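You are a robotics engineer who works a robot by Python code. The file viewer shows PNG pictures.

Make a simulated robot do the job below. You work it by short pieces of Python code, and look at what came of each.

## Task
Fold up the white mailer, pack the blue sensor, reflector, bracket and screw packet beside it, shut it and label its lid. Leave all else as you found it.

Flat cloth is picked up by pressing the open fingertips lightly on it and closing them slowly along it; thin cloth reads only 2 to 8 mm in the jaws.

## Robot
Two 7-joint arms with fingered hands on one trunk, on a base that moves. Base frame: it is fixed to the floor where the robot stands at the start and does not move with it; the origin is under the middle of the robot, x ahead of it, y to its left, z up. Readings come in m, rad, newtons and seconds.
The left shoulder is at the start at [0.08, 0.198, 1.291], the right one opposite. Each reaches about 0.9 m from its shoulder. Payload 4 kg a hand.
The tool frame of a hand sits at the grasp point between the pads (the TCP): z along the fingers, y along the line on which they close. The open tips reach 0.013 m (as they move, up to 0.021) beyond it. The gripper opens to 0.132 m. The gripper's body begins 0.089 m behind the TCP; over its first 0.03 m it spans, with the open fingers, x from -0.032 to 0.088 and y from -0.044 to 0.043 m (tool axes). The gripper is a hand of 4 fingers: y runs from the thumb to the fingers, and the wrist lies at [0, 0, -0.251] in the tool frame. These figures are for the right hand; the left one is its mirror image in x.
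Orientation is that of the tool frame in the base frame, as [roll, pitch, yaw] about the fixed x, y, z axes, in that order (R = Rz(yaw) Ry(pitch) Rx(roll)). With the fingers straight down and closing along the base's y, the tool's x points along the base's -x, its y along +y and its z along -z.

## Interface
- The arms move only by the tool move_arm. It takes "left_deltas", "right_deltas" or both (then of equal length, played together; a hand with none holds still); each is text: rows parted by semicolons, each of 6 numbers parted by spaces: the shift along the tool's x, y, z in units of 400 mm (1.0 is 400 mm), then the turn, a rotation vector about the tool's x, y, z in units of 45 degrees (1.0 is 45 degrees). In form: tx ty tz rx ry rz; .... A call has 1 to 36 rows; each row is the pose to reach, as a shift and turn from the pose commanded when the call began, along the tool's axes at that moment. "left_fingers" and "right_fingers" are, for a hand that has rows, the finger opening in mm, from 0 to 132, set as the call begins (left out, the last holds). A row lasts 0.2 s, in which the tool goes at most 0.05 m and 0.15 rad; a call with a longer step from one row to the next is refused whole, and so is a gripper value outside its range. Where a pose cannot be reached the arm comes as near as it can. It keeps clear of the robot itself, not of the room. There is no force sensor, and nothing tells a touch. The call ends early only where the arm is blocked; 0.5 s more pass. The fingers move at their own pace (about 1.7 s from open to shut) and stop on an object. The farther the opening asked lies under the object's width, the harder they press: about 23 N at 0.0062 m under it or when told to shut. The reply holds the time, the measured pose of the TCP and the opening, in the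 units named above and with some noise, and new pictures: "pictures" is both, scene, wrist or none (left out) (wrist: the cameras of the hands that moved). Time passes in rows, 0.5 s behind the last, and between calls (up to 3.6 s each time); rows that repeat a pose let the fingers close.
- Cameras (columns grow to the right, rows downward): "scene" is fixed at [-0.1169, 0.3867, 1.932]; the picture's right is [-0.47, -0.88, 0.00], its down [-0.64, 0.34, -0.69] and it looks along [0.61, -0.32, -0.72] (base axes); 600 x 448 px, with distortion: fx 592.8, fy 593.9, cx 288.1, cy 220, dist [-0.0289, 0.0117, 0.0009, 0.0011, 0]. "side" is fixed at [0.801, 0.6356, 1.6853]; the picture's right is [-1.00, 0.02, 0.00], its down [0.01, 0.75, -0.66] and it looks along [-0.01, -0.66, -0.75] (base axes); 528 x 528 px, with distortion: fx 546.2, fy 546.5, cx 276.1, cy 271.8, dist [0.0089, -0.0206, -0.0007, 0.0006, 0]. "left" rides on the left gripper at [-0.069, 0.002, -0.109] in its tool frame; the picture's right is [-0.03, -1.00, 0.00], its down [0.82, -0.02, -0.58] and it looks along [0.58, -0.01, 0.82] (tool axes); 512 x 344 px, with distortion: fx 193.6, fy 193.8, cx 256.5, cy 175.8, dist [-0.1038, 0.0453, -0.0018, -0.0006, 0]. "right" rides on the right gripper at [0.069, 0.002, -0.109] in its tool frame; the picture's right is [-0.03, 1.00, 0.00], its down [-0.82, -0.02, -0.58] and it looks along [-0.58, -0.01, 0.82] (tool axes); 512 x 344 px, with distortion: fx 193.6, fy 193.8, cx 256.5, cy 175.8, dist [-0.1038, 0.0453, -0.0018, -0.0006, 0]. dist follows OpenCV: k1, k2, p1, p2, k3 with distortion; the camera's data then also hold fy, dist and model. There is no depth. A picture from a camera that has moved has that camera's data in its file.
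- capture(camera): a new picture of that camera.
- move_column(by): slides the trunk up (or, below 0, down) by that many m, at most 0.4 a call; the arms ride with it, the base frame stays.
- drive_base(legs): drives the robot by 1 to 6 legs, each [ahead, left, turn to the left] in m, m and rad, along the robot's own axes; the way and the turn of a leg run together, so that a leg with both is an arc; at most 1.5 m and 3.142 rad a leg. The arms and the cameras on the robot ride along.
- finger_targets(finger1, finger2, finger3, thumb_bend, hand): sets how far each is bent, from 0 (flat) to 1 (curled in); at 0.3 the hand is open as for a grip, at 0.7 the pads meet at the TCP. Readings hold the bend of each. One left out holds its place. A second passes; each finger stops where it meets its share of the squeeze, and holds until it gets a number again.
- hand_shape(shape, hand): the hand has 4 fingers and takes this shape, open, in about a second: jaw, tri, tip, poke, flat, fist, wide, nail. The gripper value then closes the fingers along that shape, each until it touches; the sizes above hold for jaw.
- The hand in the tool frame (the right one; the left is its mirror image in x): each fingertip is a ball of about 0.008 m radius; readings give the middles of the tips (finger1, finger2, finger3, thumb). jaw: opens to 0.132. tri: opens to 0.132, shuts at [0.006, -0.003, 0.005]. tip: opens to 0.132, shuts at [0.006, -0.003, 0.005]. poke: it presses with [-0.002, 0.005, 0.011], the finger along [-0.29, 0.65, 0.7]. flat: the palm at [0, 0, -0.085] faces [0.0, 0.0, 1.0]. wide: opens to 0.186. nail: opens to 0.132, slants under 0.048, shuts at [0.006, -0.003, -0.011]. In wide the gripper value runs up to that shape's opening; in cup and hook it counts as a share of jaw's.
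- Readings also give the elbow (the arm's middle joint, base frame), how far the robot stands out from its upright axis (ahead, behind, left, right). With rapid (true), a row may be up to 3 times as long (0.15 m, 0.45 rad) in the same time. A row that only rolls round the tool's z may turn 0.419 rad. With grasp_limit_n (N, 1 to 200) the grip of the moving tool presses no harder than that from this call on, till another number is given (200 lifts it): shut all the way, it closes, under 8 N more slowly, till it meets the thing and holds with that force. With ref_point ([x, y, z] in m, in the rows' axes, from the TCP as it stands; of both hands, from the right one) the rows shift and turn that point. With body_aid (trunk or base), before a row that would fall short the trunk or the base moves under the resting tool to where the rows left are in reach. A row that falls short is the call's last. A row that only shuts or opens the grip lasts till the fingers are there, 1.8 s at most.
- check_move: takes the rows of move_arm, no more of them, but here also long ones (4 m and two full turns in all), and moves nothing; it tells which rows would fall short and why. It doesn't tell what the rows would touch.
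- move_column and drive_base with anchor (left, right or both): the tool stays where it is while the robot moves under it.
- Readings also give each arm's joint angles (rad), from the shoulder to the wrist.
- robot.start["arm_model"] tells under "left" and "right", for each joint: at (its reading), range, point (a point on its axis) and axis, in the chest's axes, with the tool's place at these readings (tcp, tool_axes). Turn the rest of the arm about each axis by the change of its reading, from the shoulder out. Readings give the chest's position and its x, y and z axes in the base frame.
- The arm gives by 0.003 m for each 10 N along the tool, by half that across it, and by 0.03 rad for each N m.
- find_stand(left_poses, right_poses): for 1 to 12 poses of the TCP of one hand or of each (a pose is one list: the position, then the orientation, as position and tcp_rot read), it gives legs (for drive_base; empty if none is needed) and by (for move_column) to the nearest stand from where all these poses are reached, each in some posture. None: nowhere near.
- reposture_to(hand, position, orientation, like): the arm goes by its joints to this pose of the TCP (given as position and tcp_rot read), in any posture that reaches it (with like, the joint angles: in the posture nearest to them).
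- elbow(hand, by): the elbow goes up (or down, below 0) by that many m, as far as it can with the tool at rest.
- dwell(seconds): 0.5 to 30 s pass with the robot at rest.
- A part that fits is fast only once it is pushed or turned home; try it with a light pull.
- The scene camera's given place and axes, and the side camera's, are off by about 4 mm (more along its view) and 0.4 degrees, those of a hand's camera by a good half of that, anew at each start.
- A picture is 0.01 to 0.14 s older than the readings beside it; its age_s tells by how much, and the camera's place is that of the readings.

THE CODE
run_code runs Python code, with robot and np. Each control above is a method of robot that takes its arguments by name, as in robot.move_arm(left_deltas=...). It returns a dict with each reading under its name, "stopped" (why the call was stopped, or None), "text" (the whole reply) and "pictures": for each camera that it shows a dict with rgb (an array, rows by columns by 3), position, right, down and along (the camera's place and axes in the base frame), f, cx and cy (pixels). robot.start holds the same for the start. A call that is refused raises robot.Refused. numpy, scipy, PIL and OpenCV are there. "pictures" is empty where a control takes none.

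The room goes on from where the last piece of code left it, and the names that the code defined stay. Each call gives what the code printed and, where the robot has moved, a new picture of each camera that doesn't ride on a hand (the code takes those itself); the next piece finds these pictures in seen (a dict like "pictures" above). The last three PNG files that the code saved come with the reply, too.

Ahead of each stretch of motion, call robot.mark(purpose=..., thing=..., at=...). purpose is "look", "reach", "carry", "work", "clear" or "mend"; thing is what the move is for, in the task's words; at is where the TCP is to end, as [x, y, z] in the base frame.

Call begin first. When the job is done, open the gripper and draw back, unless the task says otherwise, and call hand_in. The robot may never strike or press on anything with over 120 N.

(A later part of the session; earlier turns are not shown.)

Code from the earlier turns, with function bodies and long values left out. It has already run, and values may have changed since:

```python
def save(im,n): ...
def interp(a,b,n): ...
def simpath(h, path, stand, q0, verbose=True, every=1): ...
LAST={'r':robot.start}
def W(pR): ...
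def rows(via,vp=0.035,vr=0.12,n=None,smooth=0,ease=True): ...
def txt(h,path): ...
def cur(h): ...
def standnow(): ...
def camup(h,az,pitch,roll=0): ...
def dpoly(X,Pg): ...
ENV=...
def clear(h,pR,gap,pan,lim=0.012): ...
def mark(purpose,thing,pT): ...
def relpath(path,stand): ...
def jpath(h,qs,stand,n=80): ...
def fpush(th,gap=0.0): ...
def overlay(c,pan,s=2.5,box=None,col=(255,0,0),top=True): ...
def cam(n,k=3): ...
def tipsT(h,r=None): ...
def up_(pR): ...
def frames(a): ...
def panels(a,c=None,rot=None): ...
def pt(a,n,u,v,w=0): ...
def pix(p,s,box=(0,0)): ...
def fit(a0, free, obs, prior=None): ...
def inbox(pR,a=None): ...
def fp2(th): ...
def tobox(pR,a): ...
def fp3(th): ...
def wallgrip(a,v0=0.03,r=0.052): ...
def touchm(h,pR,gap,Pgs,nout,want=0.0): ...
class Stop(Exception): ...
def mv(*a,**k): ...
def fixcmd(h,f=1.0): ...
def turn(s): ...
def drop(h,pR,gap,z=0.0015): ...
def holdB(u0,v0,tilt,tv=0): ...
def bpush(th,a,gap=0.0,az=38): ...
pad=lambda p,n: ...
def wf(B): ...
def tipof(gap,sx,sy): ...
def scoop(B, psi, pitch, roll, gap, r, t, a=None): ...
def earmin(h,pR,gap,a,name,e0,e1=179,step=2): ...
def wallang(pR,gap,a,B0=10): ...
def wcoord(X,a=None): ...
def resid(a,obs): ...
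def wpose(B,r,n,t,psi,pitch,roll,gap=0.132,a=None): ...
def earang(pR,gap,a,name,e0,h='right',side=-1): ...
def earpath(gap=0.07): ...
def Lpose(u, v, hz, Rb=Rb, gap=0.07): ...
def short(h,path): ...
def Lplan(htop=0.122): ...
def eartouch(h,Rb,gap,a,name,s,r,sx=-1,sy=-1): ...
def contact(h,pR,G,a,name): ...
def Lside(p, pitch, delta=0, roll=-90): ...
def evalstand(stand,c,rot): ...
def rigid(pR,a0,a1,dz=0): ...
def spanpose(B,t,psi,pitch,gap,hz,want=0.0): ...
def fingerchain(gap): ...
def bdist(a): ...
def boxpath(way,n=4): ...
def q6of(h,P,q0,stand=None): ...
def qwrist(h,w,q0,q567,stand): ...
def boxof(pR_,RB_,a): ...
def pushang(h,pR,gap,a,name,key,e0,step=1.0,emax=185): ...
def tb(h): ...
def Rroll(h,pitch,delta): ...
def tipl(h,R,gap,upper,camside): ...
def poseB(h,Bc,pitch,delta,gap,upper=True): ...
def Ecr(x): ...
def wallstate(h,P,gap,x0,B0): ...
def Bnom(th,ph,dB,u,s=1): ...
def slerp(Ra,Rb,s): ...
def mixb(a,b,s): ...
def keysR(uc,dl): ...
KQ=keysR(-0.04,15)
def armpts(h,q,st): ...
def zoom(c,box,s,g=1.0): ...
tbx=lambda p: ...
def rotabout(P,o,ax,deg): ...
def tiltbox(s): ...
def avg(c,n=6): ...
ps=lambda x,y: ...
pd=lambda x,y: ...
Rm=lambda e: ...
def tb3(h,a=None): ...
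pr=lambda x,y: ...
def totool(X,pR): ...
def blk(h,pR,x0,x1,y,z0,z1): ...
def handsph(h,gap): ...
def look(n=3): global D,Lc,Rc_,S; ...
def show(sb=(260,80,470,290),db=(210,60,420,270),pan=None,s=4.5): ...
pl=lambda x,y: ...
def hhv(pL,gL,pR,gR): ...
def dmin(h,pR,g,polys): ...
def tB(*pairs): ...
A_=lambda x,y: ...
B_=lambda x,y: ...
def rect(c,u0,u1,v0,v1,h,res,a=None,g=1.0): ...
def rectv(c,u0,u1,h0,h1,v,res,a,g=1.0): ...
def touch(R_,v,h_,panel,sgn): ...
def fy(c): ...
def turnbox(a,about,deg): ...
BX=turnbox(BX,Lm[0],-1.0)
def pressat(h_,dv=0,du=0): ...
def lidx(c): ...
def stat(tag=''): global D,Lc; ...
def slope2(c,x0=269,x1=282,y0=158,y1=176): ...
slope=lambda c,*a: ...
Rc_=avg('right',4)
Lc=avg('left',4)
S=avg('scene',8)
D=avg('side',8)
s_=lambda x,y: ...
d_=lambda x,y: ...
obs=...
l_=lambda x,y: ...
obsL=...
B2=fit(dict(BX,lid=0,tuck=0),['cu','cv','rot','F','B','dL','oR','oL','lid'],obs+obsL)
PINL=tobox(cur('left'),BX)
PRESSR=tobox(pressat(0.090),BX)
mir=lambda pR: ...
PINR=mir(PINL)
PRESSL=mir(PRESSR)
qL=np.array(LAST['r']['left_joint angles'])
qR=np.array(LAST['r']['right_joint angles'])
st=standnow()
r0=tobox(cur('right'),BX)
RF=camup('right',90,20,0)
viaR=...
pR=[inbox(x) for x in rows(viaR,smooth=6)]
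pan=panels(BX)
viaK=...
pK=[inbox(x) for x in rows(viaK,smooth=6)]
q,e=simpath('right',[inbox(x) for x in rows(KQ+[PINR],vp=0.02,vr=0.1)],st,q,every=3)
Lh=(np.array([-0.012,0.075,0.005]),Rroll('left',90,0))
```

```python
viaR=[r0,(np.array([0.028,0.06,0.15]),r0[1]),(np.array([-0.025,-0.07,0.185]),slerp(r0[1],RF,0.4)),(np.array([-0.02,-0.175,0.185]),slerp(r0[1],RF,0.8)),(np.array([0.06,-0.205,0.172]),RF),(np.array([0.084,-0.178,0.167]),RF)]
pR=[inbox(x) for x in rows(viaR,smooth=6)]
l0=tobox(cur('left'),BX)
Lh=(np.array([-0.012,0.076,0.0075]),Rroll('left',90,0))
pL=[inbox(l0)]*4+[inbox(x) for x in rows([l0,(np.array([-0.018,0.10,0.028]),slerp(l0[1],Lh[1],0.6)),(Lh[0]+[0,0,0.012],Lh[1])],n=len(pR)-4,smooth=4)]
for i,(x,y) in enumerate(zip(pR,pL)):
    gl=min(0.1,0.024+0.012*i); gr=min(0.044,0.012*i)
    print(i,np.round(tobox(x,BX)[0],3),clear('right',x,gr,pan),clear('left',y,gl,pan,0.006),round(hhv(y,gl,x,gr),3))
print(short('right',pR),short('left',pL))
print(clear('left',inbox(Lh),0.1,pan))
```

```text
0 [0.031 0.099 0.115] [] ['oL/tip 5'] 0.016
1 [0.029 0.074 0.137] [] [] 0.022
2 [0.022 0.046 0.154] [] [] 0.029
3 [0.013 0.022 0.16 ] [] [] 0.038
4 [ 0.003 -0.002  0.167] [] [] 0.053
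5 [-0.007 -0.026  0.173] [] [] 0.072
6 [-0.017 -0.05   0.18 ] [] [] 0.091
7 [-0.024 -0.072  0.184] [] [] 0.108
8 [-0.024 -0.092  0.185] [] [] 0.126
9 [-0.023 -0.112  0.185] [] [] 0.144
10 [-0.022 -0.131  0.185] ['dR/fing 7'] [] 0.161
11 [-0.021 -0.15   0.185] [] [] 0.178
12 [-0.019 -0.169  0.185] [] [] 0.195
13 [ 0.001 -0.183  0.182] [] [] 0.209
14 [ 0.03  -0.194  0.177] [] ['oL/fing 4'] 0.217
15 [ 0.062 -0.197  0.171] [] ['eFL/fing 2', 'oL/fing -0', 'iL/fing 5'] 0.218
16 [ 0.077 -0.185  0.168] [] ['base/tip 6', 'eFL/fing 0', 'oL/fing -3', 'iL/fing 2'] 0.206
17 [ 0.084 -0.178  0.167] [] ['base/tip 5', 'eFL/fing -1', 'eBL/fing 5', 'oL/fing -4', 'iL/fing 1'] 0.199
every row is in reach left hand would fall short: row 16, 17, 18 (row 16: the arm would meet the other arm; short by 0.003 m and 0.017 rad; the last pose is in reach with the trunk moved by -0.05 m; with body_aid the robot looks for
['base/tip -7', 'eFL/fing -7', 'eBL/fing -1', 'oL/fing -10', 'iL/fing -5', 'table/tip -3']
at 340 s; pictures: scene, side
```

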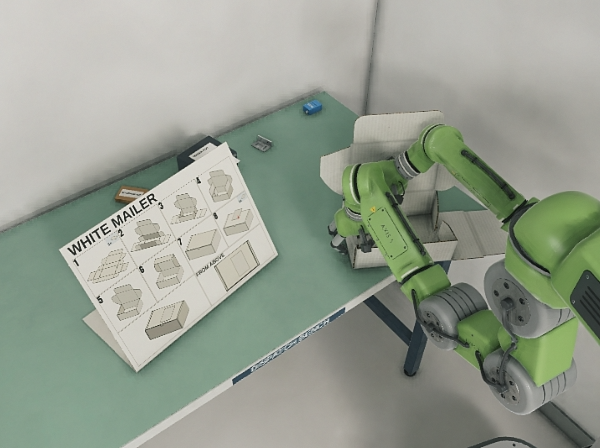

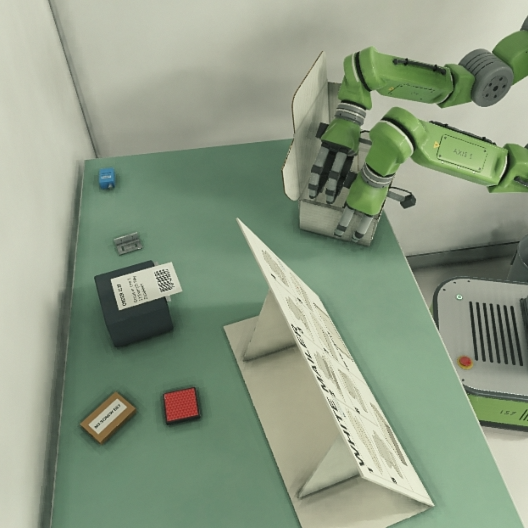

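```python
def short2(L,R):
    t=robot.check_move(left_deltas=txt('left',[W(x) for x in L]),right_deltas=txt('right',[W(x) for x in R]))['text']; return t[:400]
viaR[2]=(np.array([-0.028,-0.07,0.185]),viaR[2][1]); viaR[3]=(np.array([-0.026,-0.175,0.185]),viaR[3][1])
pR=[inbox(x) for x in rows(viaR,smooth=6)]
Lh=(np.array([-0.012,0.0915,0.0065]),Rroll('left',90,0))
pL=[inbox(l0)]*3+[inbox(x) for x in rows([l0,(np.array([-0.018,0.103,0.028]),slerp(l0[1],Lh[1],0.7)),(Lh[0]+[0,0,0.010],Lh[1]),Lh],n=len(pR)-3,smooth=3)]
for i,(x,y) in enumerate(zip(pR,pL)):
    gl=min(0.1,0.024+0.008*i); gr=min(0.044,0.012*i)
    print(i,np.round(tobox(y,BX)[0],3),clear('right',x,gr,pan),clear('left',y,gl,pan,0.004),round(hhv(y,gl,x,gr),3))
t=short2(pL,pR); print(t)
if 'fall short' not in t:
    mark('reach','right dust flap of the white mailer',pR[-1][0])
    r=mv(L=pL,R=pR,lf=100,rf=44,grasp_limit_n=200)
    print(tb3('left'),tb3('right')); look(4); show()
```

```text
0 [-0.029  0.113  0.036] [] [] 0.017
1 [-0.029  0.113  0.036] [] [] 0.022
2 [-0.029  0.113  0.036] [] [] 0.029
3 [-0.028  0.112  0.035] [] [] 0.036
4 [-0.027  0.111  0.035] [] [] 0.05
5 [-0.026  0.11   0.034] [] [] 0.071
6 [-0.025  0.109  0.033] [] [] 0.089
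7 [-0.023  0.108  0.032] [] [] 0.108
8 [-0.022  0.106  0.031] [] [] 0.126
9 [-0.021  0.105  0.03 ] [] [] 0.145
10 [-0.019  0.104  0.029] ['dR/fing 12'] [] 0.163
11 [-0.018  0.102  0.027] [] [] 0.182
12 [-0.016  0.1    0.025] [] [] 0.2
13 [-0.015  0.097  0.022] [] [] 0.215
14 [-0.013  0.094  0.017] [] ['base/tip 3'] 0.225
15 [-0.012  0.092  0.012] [] ['base/tip -2', 'table/tip 1'] 0.227
16 [-0.012  0.092  0.008] [] ['base/tip -6', 'oL/fing 3', 'table/tip -2'] 0.218
17 [-0.012  0.092  0.006] [] ['base/tip -8', 'oL/fing 2', 'table/tip -4'] 0.212
every row is in reach
left fingertips at the last pose, as now bent (base frame): [[0.62, -0.216, 0.854], [0.653, -0.229, 0.854], [0.668, -0.192, 0.854], [0.634, -0.178, 0.854]]
right fingertips at the last pose, as now bent (base frame): [[0.642, -0.484, 1.034], [0.639, -0.495, 1.001], [0.63, -0.495, 1.002], [0.633, -0.482, 1.036]]
TEXT ["left joints allow a turn about the tool's z of: [2.269, -4.189]", "right joints allow a turn about the tool's z of: [2.094, -4.189]"]
rows 18 clock 344.8
left T [-0.0037  0.1196  0.0128] err mm [0.1 1.1 6.3] deg [-1.3  0.2 -0.2] open 0.1003 q [0.08, 0.051, 1.154, 0.602, 0.841, -2.267, -1.049]
right T [-0.067  -0.1607  0.1678] err mm [ 1.2 -0.5  0.8] deg [-0.3 -0.2  0.2] open 0.045 q [0.185, 0.101, 0.859, 0.946, 1.906, -2.032, 0.998]
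[[-0.0309  0.035   0.0088]
 [ 0.0055  0.0341  0.01  ]
 [ 0.0062  0.1504  0.0072]
 [-0.0317  0.1509  0.0045]] [[ 0.1151 -0.1674  0.1832]
 [ 0.1152 -0.1798  0.1503]
 [ 0.055  -0.1791  0.149 ]
 [ 0.0557 -0.1663  0.1842]]
at 345 s; pictures: scene, side, a.png, b.png
```

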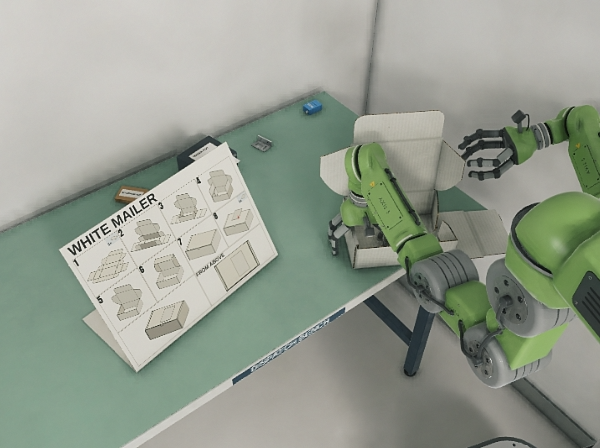

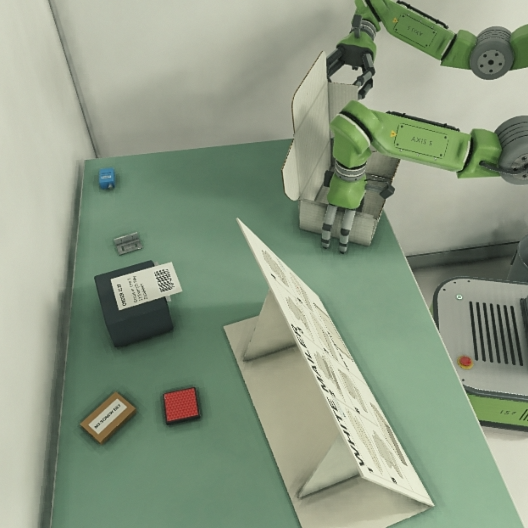

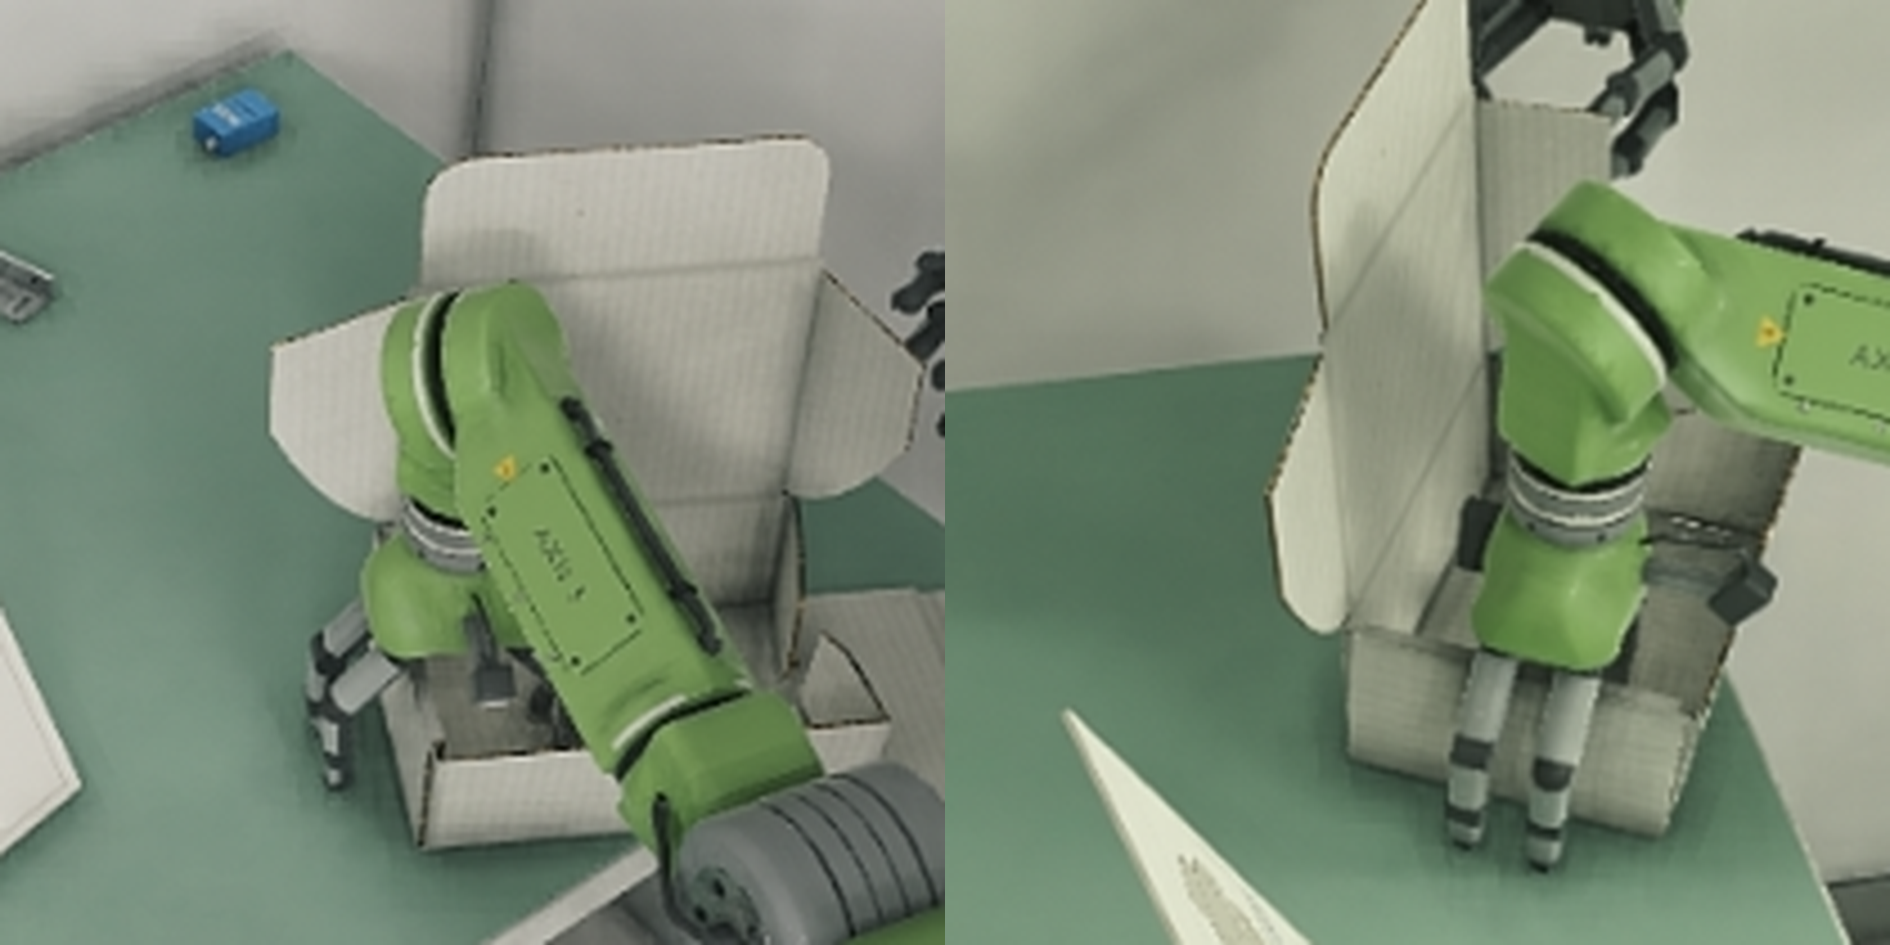

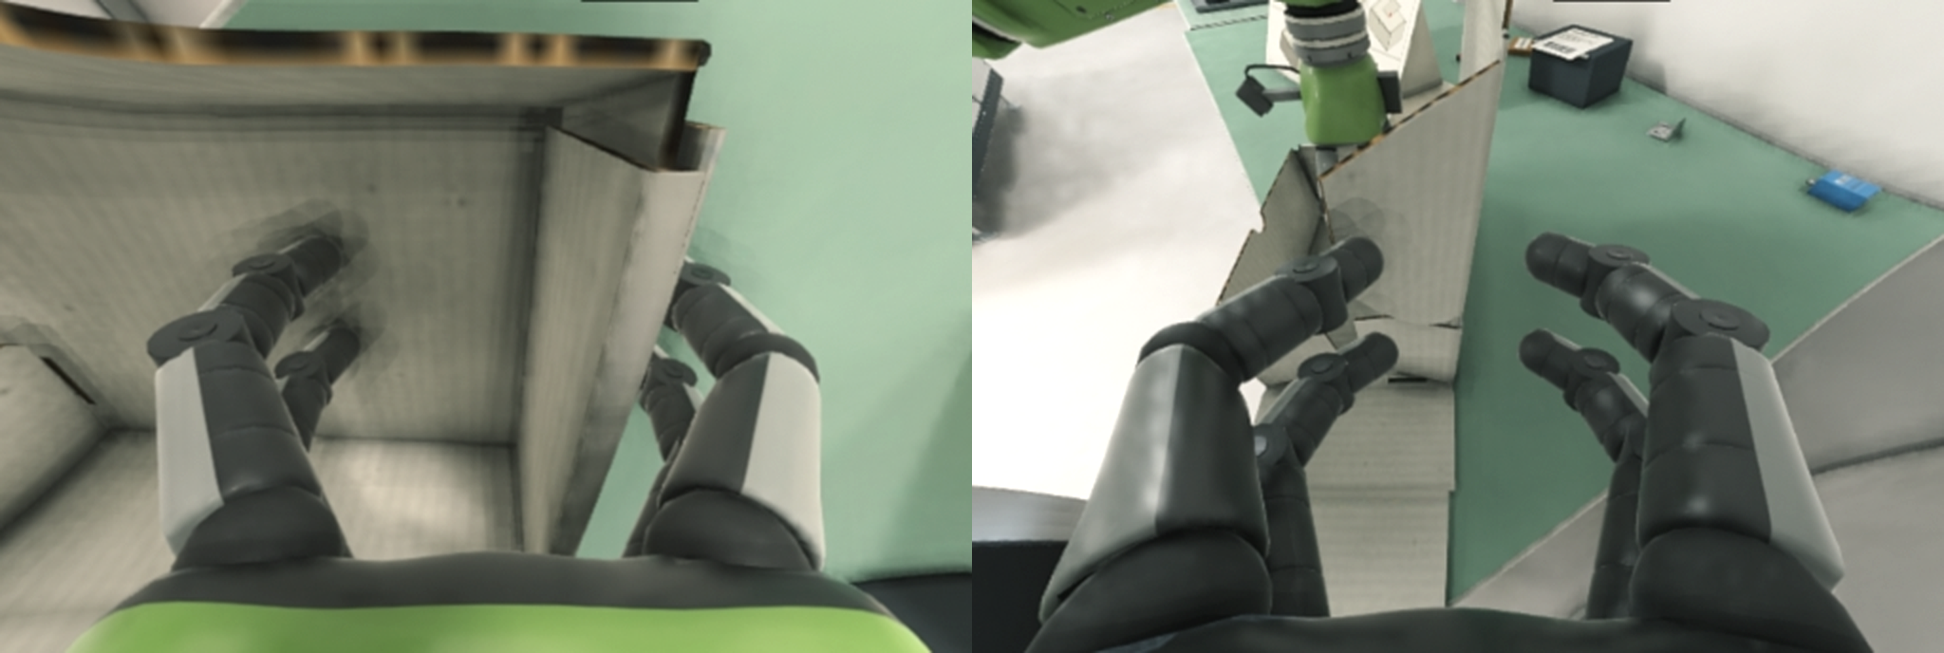

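```python
RcA=Rc_
obs2=[(Rc_,pr(1502,62),'dR',(0.298,-0.108)),(Rc_,pr(1321,178),'dR',(0.274,-0.178)),(Rc_,pr(1460,326),'dR',(0.157,-0.108)),(Rc_,pr(1484,190),'lid',(0.16,-0.108),(0.3,-0.108)),
(Rc_,pr(1455,400),'oR',(0.0775,-0.12),(0.0775,-0.19)),(Rc_,pr(1454,490),'oR',(0.0775,-0.197)),(Rc_,pr(1455,383),'base',(0.0775,-0.1175)),
(S,ps(826,272),'dR',(0.298,-0.108)),(S,ps(922,370),'dR',(0.274,-0.178)),(D,pd(1477,98),'dR',(0.298,-0.108)),(D,pd(1607,115),'dR',(0.274,-0.178))]
B2=fit(dict(BX),['cu','cv','B','lid','dR','oR'],obs2); print([(a,float(c)) for a,b,c in resid(B2,obs2)])
print([np.round(tobox((pt(B2,'lid',u,-0.108),np.eye(3)),BX)[0],4) for u in (0.156,0.24,0.304)])
save(overlay(Rc_,panels(B2),3.2),'a.png')
```

```text
{'cu': (-0.0468, 0.0008), 'cv': (0.0307, 0.0009), 'B': (84.5548, 1.0712), 'lid': (-1.1279, 1.5522), 'dR': (58.6792, 1.5881), 'oR': (-5.6968, 11.9535)} rms 1.13 max 2.89
[('dR', 2.8), ('dR', 1.9), ('dR', 5.7), ('lid', 0.5), ('oR', 0.4), ('oR', 0.5), ('base', 2.5), ('dR', 6.0), ('dR', 5.2), ('dR', 1.9), ('dR', 5.3)]
[array([ 0.084 , -0.1137,  0.0781]), array([ 0.0937, -0.1137,  0.1616]), array([ 0.101 , -0.1137,  0.2252])]
at 345 s; pictures: a.png
```

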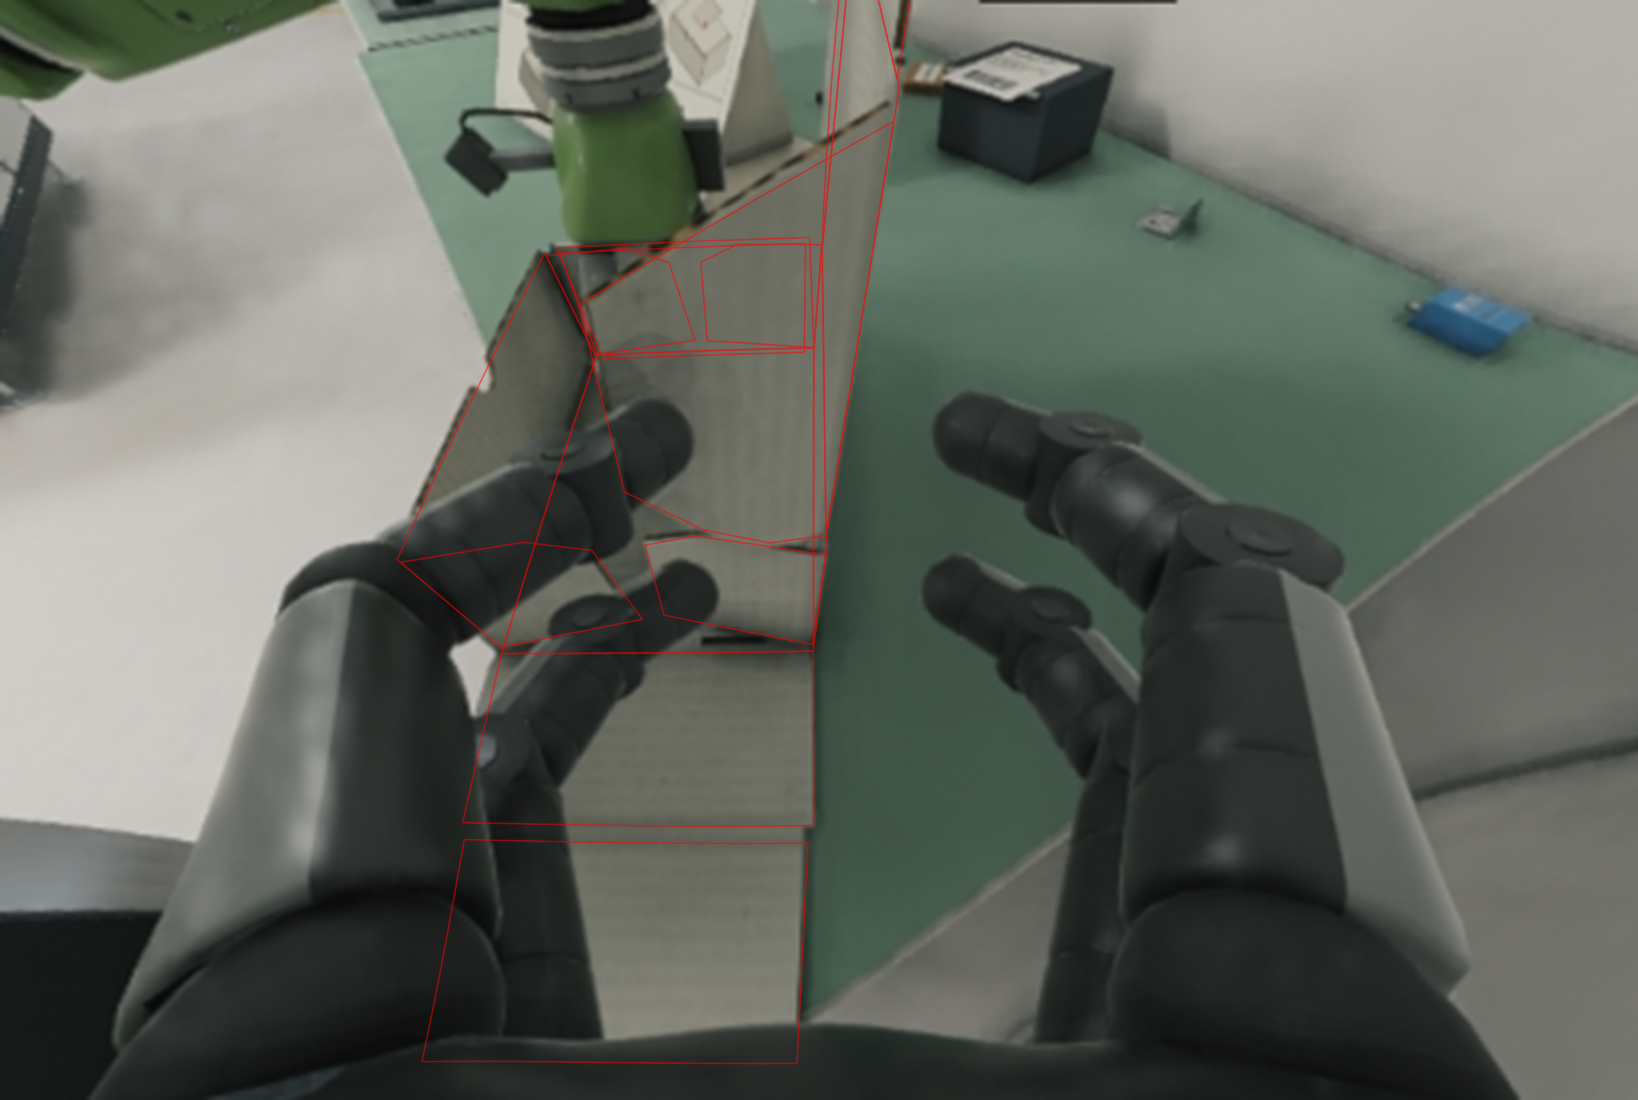

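```python
pA=[inbox(x) for x in rows([tobox(cur('right'),BX),(np.array([0.084,-0.086,0.168]),RF)],vp=0.018)]
pB=[inbox(x) for x in interp((np.array([0.084,-0.086,0.168]),RF),(np.array([0.089,-0.068,0.169]),RF),3)]; pB+=[pB[-1]]*2
mark('work','right dust flap of the white mailer',pB[-1][0])
r=mv(R=pA); print(tb3('right')); Rc1=avg('right',2)
r=mv(R=pB,rf=0); print(tb3('right'),tb3('left')); look(3); show()
save(zoom(Rc1,(0,0,512,344),2),'c.png')
```

```text
TEXT ["right joints allow a turn about the tool's z of: [2.443, -4.014]"]
rows 7 clock 346.7
right T [-0.0187 -0.0838  0.1672] err mm [-0.2 -1.1 -0.8] deg [-0.3 -0.2  0.3] open 0.043 q [-0.003, 0.166, 0.803, 0.927, 1.726, -1.796, 0.937]
[[ 0.1142 -0.0766  0.1826]
 [ 0.1144 -0.089   0.1497]
 [ 0.0542 -0.0884  0.1484]
 [ 0.0537 -0.0751  0.182 ]]
TEXT ["right joints allow a turn about the tool's z of: [2.269, -4.014]"]
rows 5 clock 348.2
right T [-0.0049 -0.0719  0.1698] err mm [-0.2 -1.6  0.8] deg [-0.3 -0.2  0.1] open 0.0325 q [-0.037, 0.204, 0.784, 0.902, 1.695, -1.751, 0.923]
[[ 0.1097 -0.0588  0.1844]
 [ 0.1055 -0.0713  0.1514]
 [ 0.065  -0.0708  0.1514]
 [ 0.0611 -0.0585  0.1851]] [[-0.0306  0.035   0.0089]
 [ 0.0059  0.034   0.0101]
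 [ 0.0065  0.1503  0.0073]
 [-0.0313  0.1508  0.0046]]
at 348 s; pictures: scene, side, a.png, b.png, c.png
```

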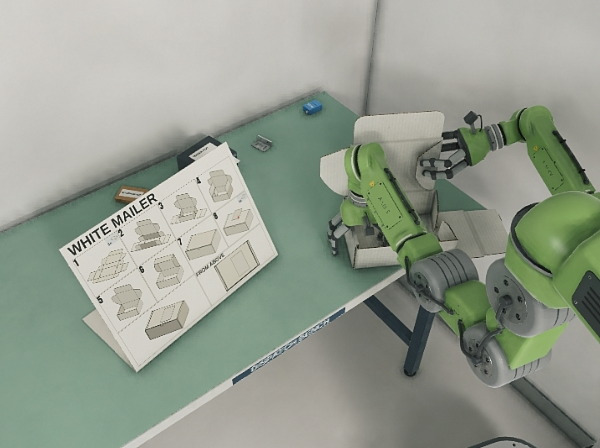

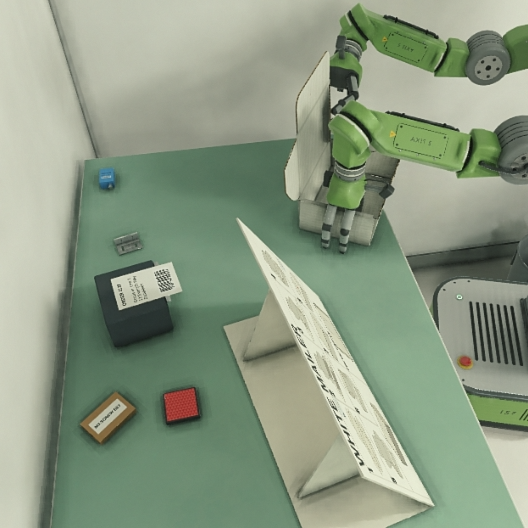

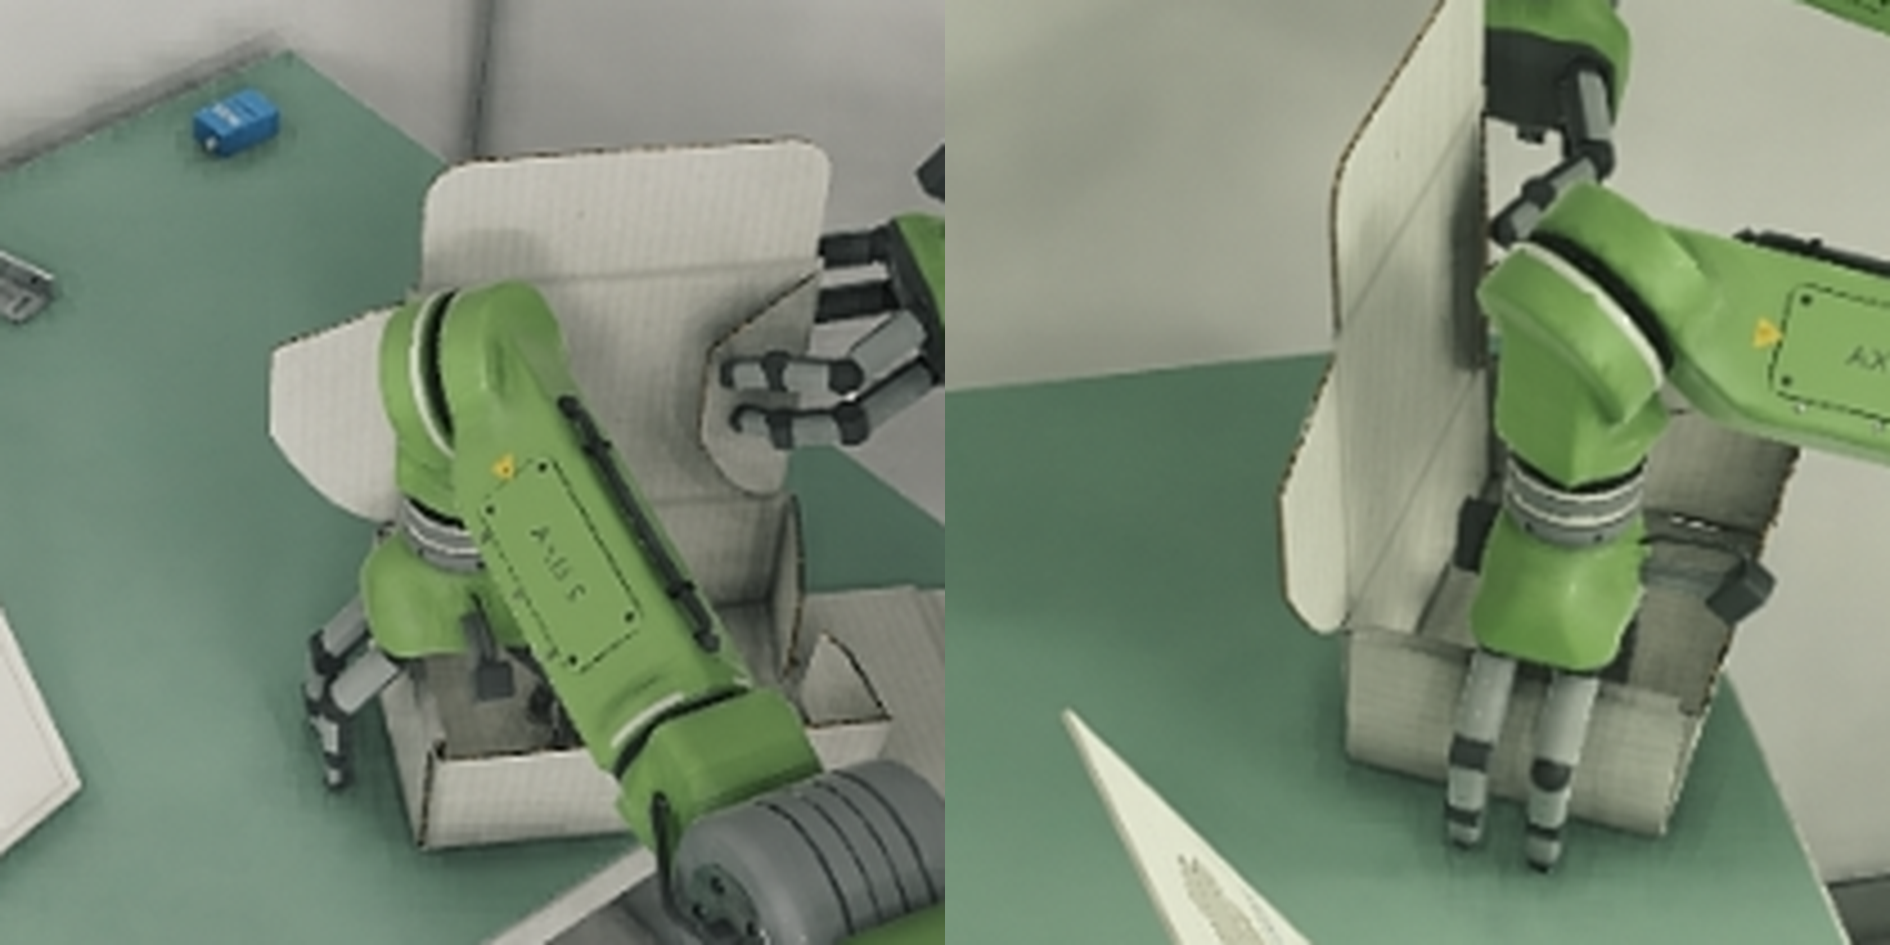

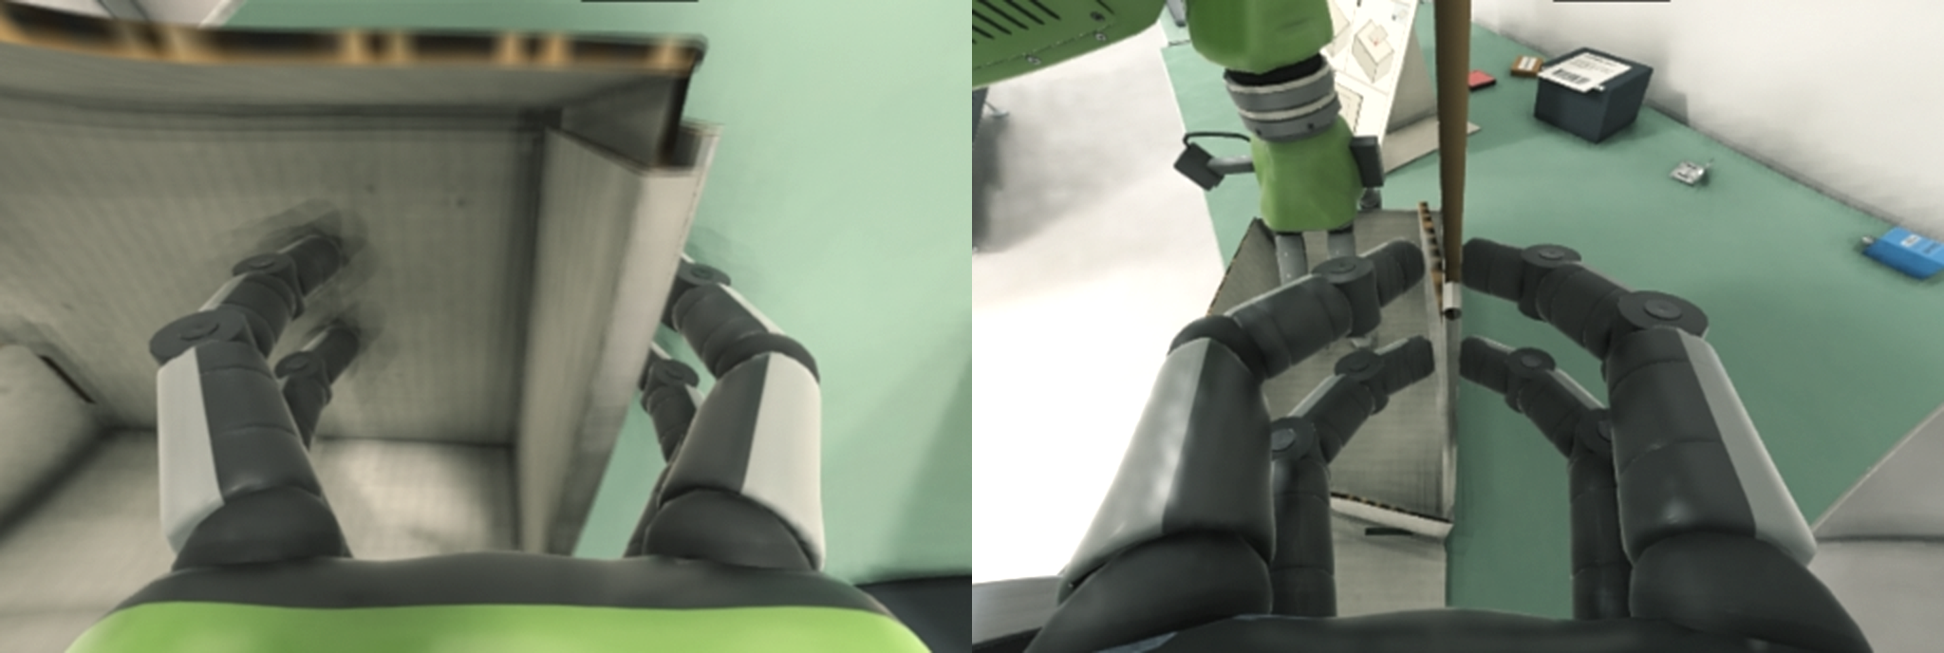

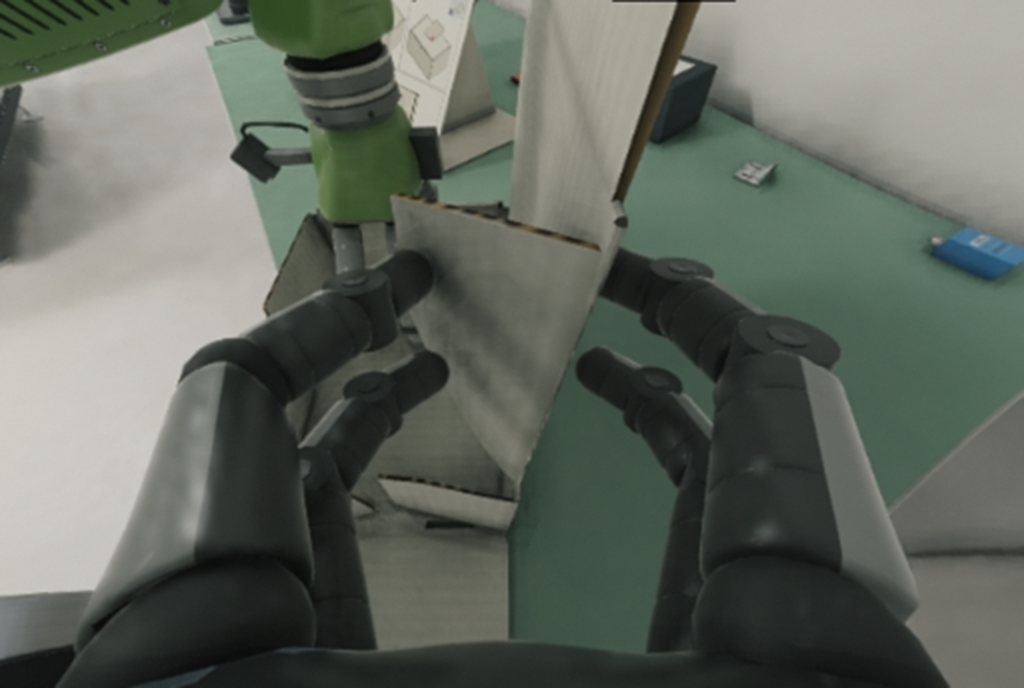

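```python
c=robot.capture(camera='right'); print({k:v for k,v in c.items() if k not in('pictures','text')} if isinstance(c,dict) else type(c))
Rc_=avg('right',3); save(zoom(Rc_,(180,60,340,300),5,1.2),'a.png')
```

```text
{'stopped': None, 'taken': ''}
at 348 s; pictures: a.png
```

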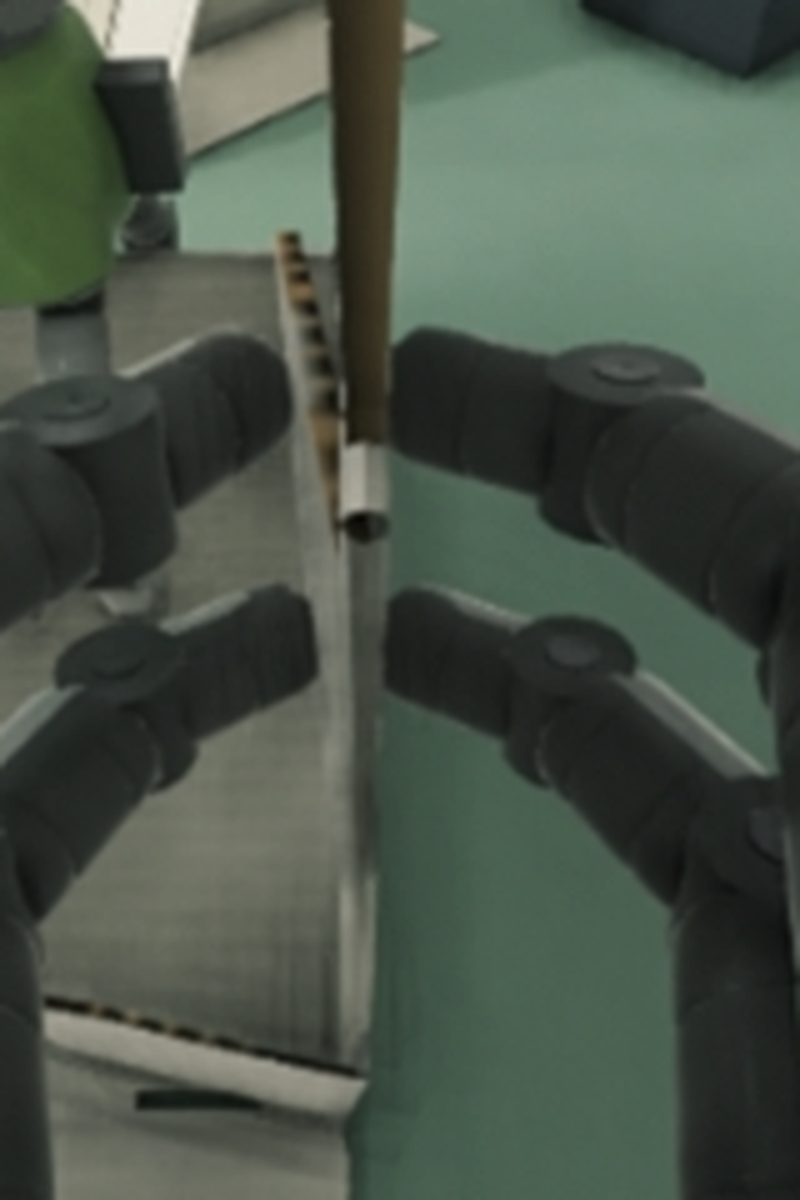

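```python
BX.update(dR=100,oR=-3,iR=-3,B=85,lid=-1.5); BX['cv']-=0.002; BX['cu']-=0.001
print(np.round(pt(BX,'iR',0,-0.282),3), np.round(tobox((pt(BX,'iR',0,-0.282),np.eye(3)),BX)[0],3))
pan=panels(BX); r0=tobox(cur('right'),BX); RK=KQ[0][1]
Rmid=Rroll('right',28,20)
viaK=[r0,(np.array([0.082,-0.165,0.166]),RF),(np.array([0.0,-0.262,0.12]),slerp(RF,Rmid,0.55)),(np.array([-0.07,-0.318,0.03]),Rmid),(np.array([-0.07,-0.312,-0.055]),slerp(Rmid,RK,0.7)),KQ[0]]
pK=[inbox(r0)]*2+[inbox(x) for x in rows(viaK,smooth=6,vp=0.04,vr=0.13)]
q=np.array(LAST['r']['right_joint angles']); st=standnow()
for i,x in enumerate(pK):
    q,e=simpath('right',[x],st,q,False); A=armpts('right',q,st)
    print(i,np.round(tobox(x,BX)[0],3),clear('right',x,0.06,pan,0.015),'wall %.3f'%dpoly(A[3:7],ENV['wall']).min(),np.round(q,2))
print(short('right',pK))
```

```text
[-0.196 -0.204 -0.013] [-0.    -0.281 -0.013]
0 [ 0.089 -0.066  0.169] ['dR/fing -10'] wall 0.176 [-0.04  0.22  0.74  0.92  1.7  -1.75  0.93]
1 [ 0.089 -0.066  0.169] ['dR/fing -10'] wall 0.176 [-0.04  0.23  0.72  0.94  1.7  -1.75  0.93]
2 [ 0.087 -0.085  0.168] ['dR/dist -8'] wall 0.160 [-0.    0.21  0.72  0.98  1.74 -1.81  0.96]
3 [ 0.085 -0.125  0.167] ['dR/tip 5'] wall 0.128 [ 0.08  0.17  0.73  1.02  1.81 -1.91  0.99]
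4 [ 0.08  -0.164  0.165] [] wall 0.097 [ 0.16  0.13  0.74  1.06  1.89 -2.01  1.  ]
5 [ 0.068 -0.182  0.158] [] wall 0.092 [ 0.19  0.08  0.74  1.15  1.9  -2.07  0.92]
6 [ 0.056 -0.196  0.151] [] wall 0.091 [ 0.21  0.02  0.74  1.23  1.9  -2.1   0.83]
7 [ 0.044 -0.21   0.145] [] wall 0.090 [ 0.24 -0.03  0.74  1.31  1.9  -2.13  0.74]
8 [ 0.033 -0.223  0.138] [] wall 0.089 [ 0.27 -0.09  0.73  1.39  1.89 -2.16  0.63]
9 [ 0.021 -0.237  0.132] [] wall 0.089 [ 0.3  -0.14  0.73  1.46  1.89 -2.18  0.51]
10 [ 0.009 -0.251  0.125] [] wall 0.089 [ 0.34 -0.19  0.71  1.54  1.89 -2.19  0.39]
11 [-0.003 -0.264  0.116] [] wall 0.090 [ 0.37 -0.25  0.69  1.61  1.89 -2.2   0.25]
12 [-0.015 -0.274  0.101] [] wall 0.093 [ 0.4  -0.3   0.66  1.67  1.87 -2.18  0.07]
13 [-0.027 -0.284  0.085] [] wall 0.097 [ 0.44 -0.35  0.61  1.73  1.84 -2.15 -0.12]
14 [-0.039 -0.294  0.069] [] wall 0.100 [ 0.48 -0.4   0.57  1.77  1.83 -2.12 -0.32]
15 [-0.052 -0.303  0.054] [] wall 0.103 [ 0.53 -0.44  0.53  1.81  1.82 -2.09 -0.53]
16 [-0.064 -0.313  0.038] [] wall 0.105 [ 0.59 -0.48  0.48  1.82  1.82 -2.08 -0.74]
17 [-0.07  -0.316  0.001] [] wall 0.099 [ 0.63 -0.45  0.41  1.72  1.85 -2.05 -0.95]
18 [-0.069 -0.313 -0.038] ['iR/tip 8'] wall 0.091 [ 0.63 -0.37  0.34  1.55  1.9  -2.02 -1.09]
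19 [-0.049 -0.293 -0.062] ['iR/dist -2'] wall 0.090 [ 0.55 -0.27  0.29  1.38  1.9  -1.92 -1.21]
20 [-0.032 -0.277 -0.067] ['iR/fing -6'] wall 0.092 [ 0.49 -0.21  0.29  1.29  1.89 -1.84 -1.26]
21 [-0.024 -0.269 -0.07 ] ['iR/fing -5'] wall 0.093 [ 0.46 -0.18  0.29  1.24  1.89 -1.81 -1.29]
every row is in reach
at 348 s; pictures: scene, side
```

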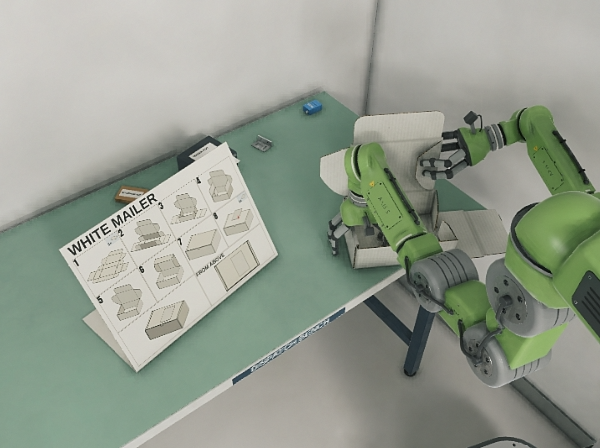

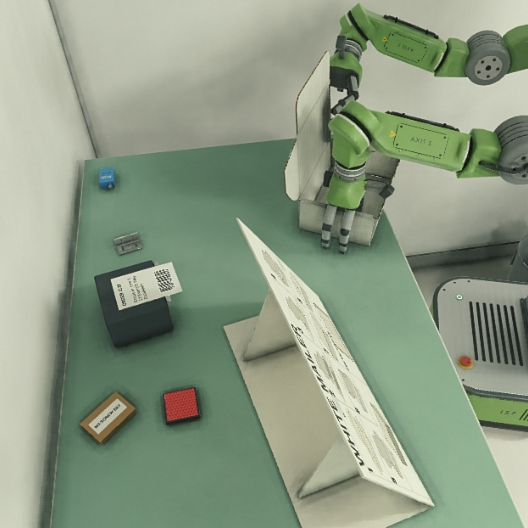

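```python
K0=(KQ[0][0]+[0,0,-0.009],RK)
viaK=[r0,(np.array([0.082,-0.165,0.166]),RF),(np.array([0.0,-0.265,0.12]),slerp(RF,Rmid,0.55)),(np.array([-0.072,-0.322,0.025]),Rmid),(np.array([-0.068,-0.318,-0.072]),slerp(Rmid,RK,0.8)),K0]
pK=[inbox(r0)]*2+[inbox(x) for x in rows(viaK,smooth=6,vp=0.04,vr=0.13)]
for i,x in enumerate(pK): 
    c=clear('right',x,0.06,pan,0.012)
    if c and i>3: print(i,np.round(tobox(x,BX)[0],3),c)
t=short('right',pK); print(t)
if 'fall short' not in t:
    mark('reach','right side wall of the white mailer',pK[-1][0])
    r=mv(R=pK,rf=60); print(tb3('right'),tb3('left')); look(4); show(sb=(310,90,520,300))
```

```text
20 [-0.047 -0.294 -0.076] ['iR/dist 10']
21 [-0.031 -0.277 -0.078] ['iR/fing 5']
22 [-0.024 -0.269 -0.079] ['iR/fing 3']
every row is in reach
TEXT ["right joints allow a turn about the tool's z of: [4.538, -1.571]"]
rows 23 clock 354.8
right T [-0.209  -0.1845 -0.0809] err mm [ 0.1 -3.8 -1.7] deg [-0.1 -0.3  0.1] open 0.0598 q [0.471, -0.169, 0.283, 1.203, 1.895, -1.803, -1.325]
[[-0.0382 -0.2527 -0.0474]
 [-0.0027 -0.2621 -0.044 ]
 [-0.0021 -0.2817 -0.1177]
 [-0.0387 -0.2728 -0.1205]] [[-0.0284  0.0361  0.0088]
 [ 0.0081  0.0353  0.0098]
 [ 0.0085  0.1516  0.0068]
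 [-0.0274  0.1515  0.0063]]
at 355 s; pictures: scene, side, a.png, b.png
```

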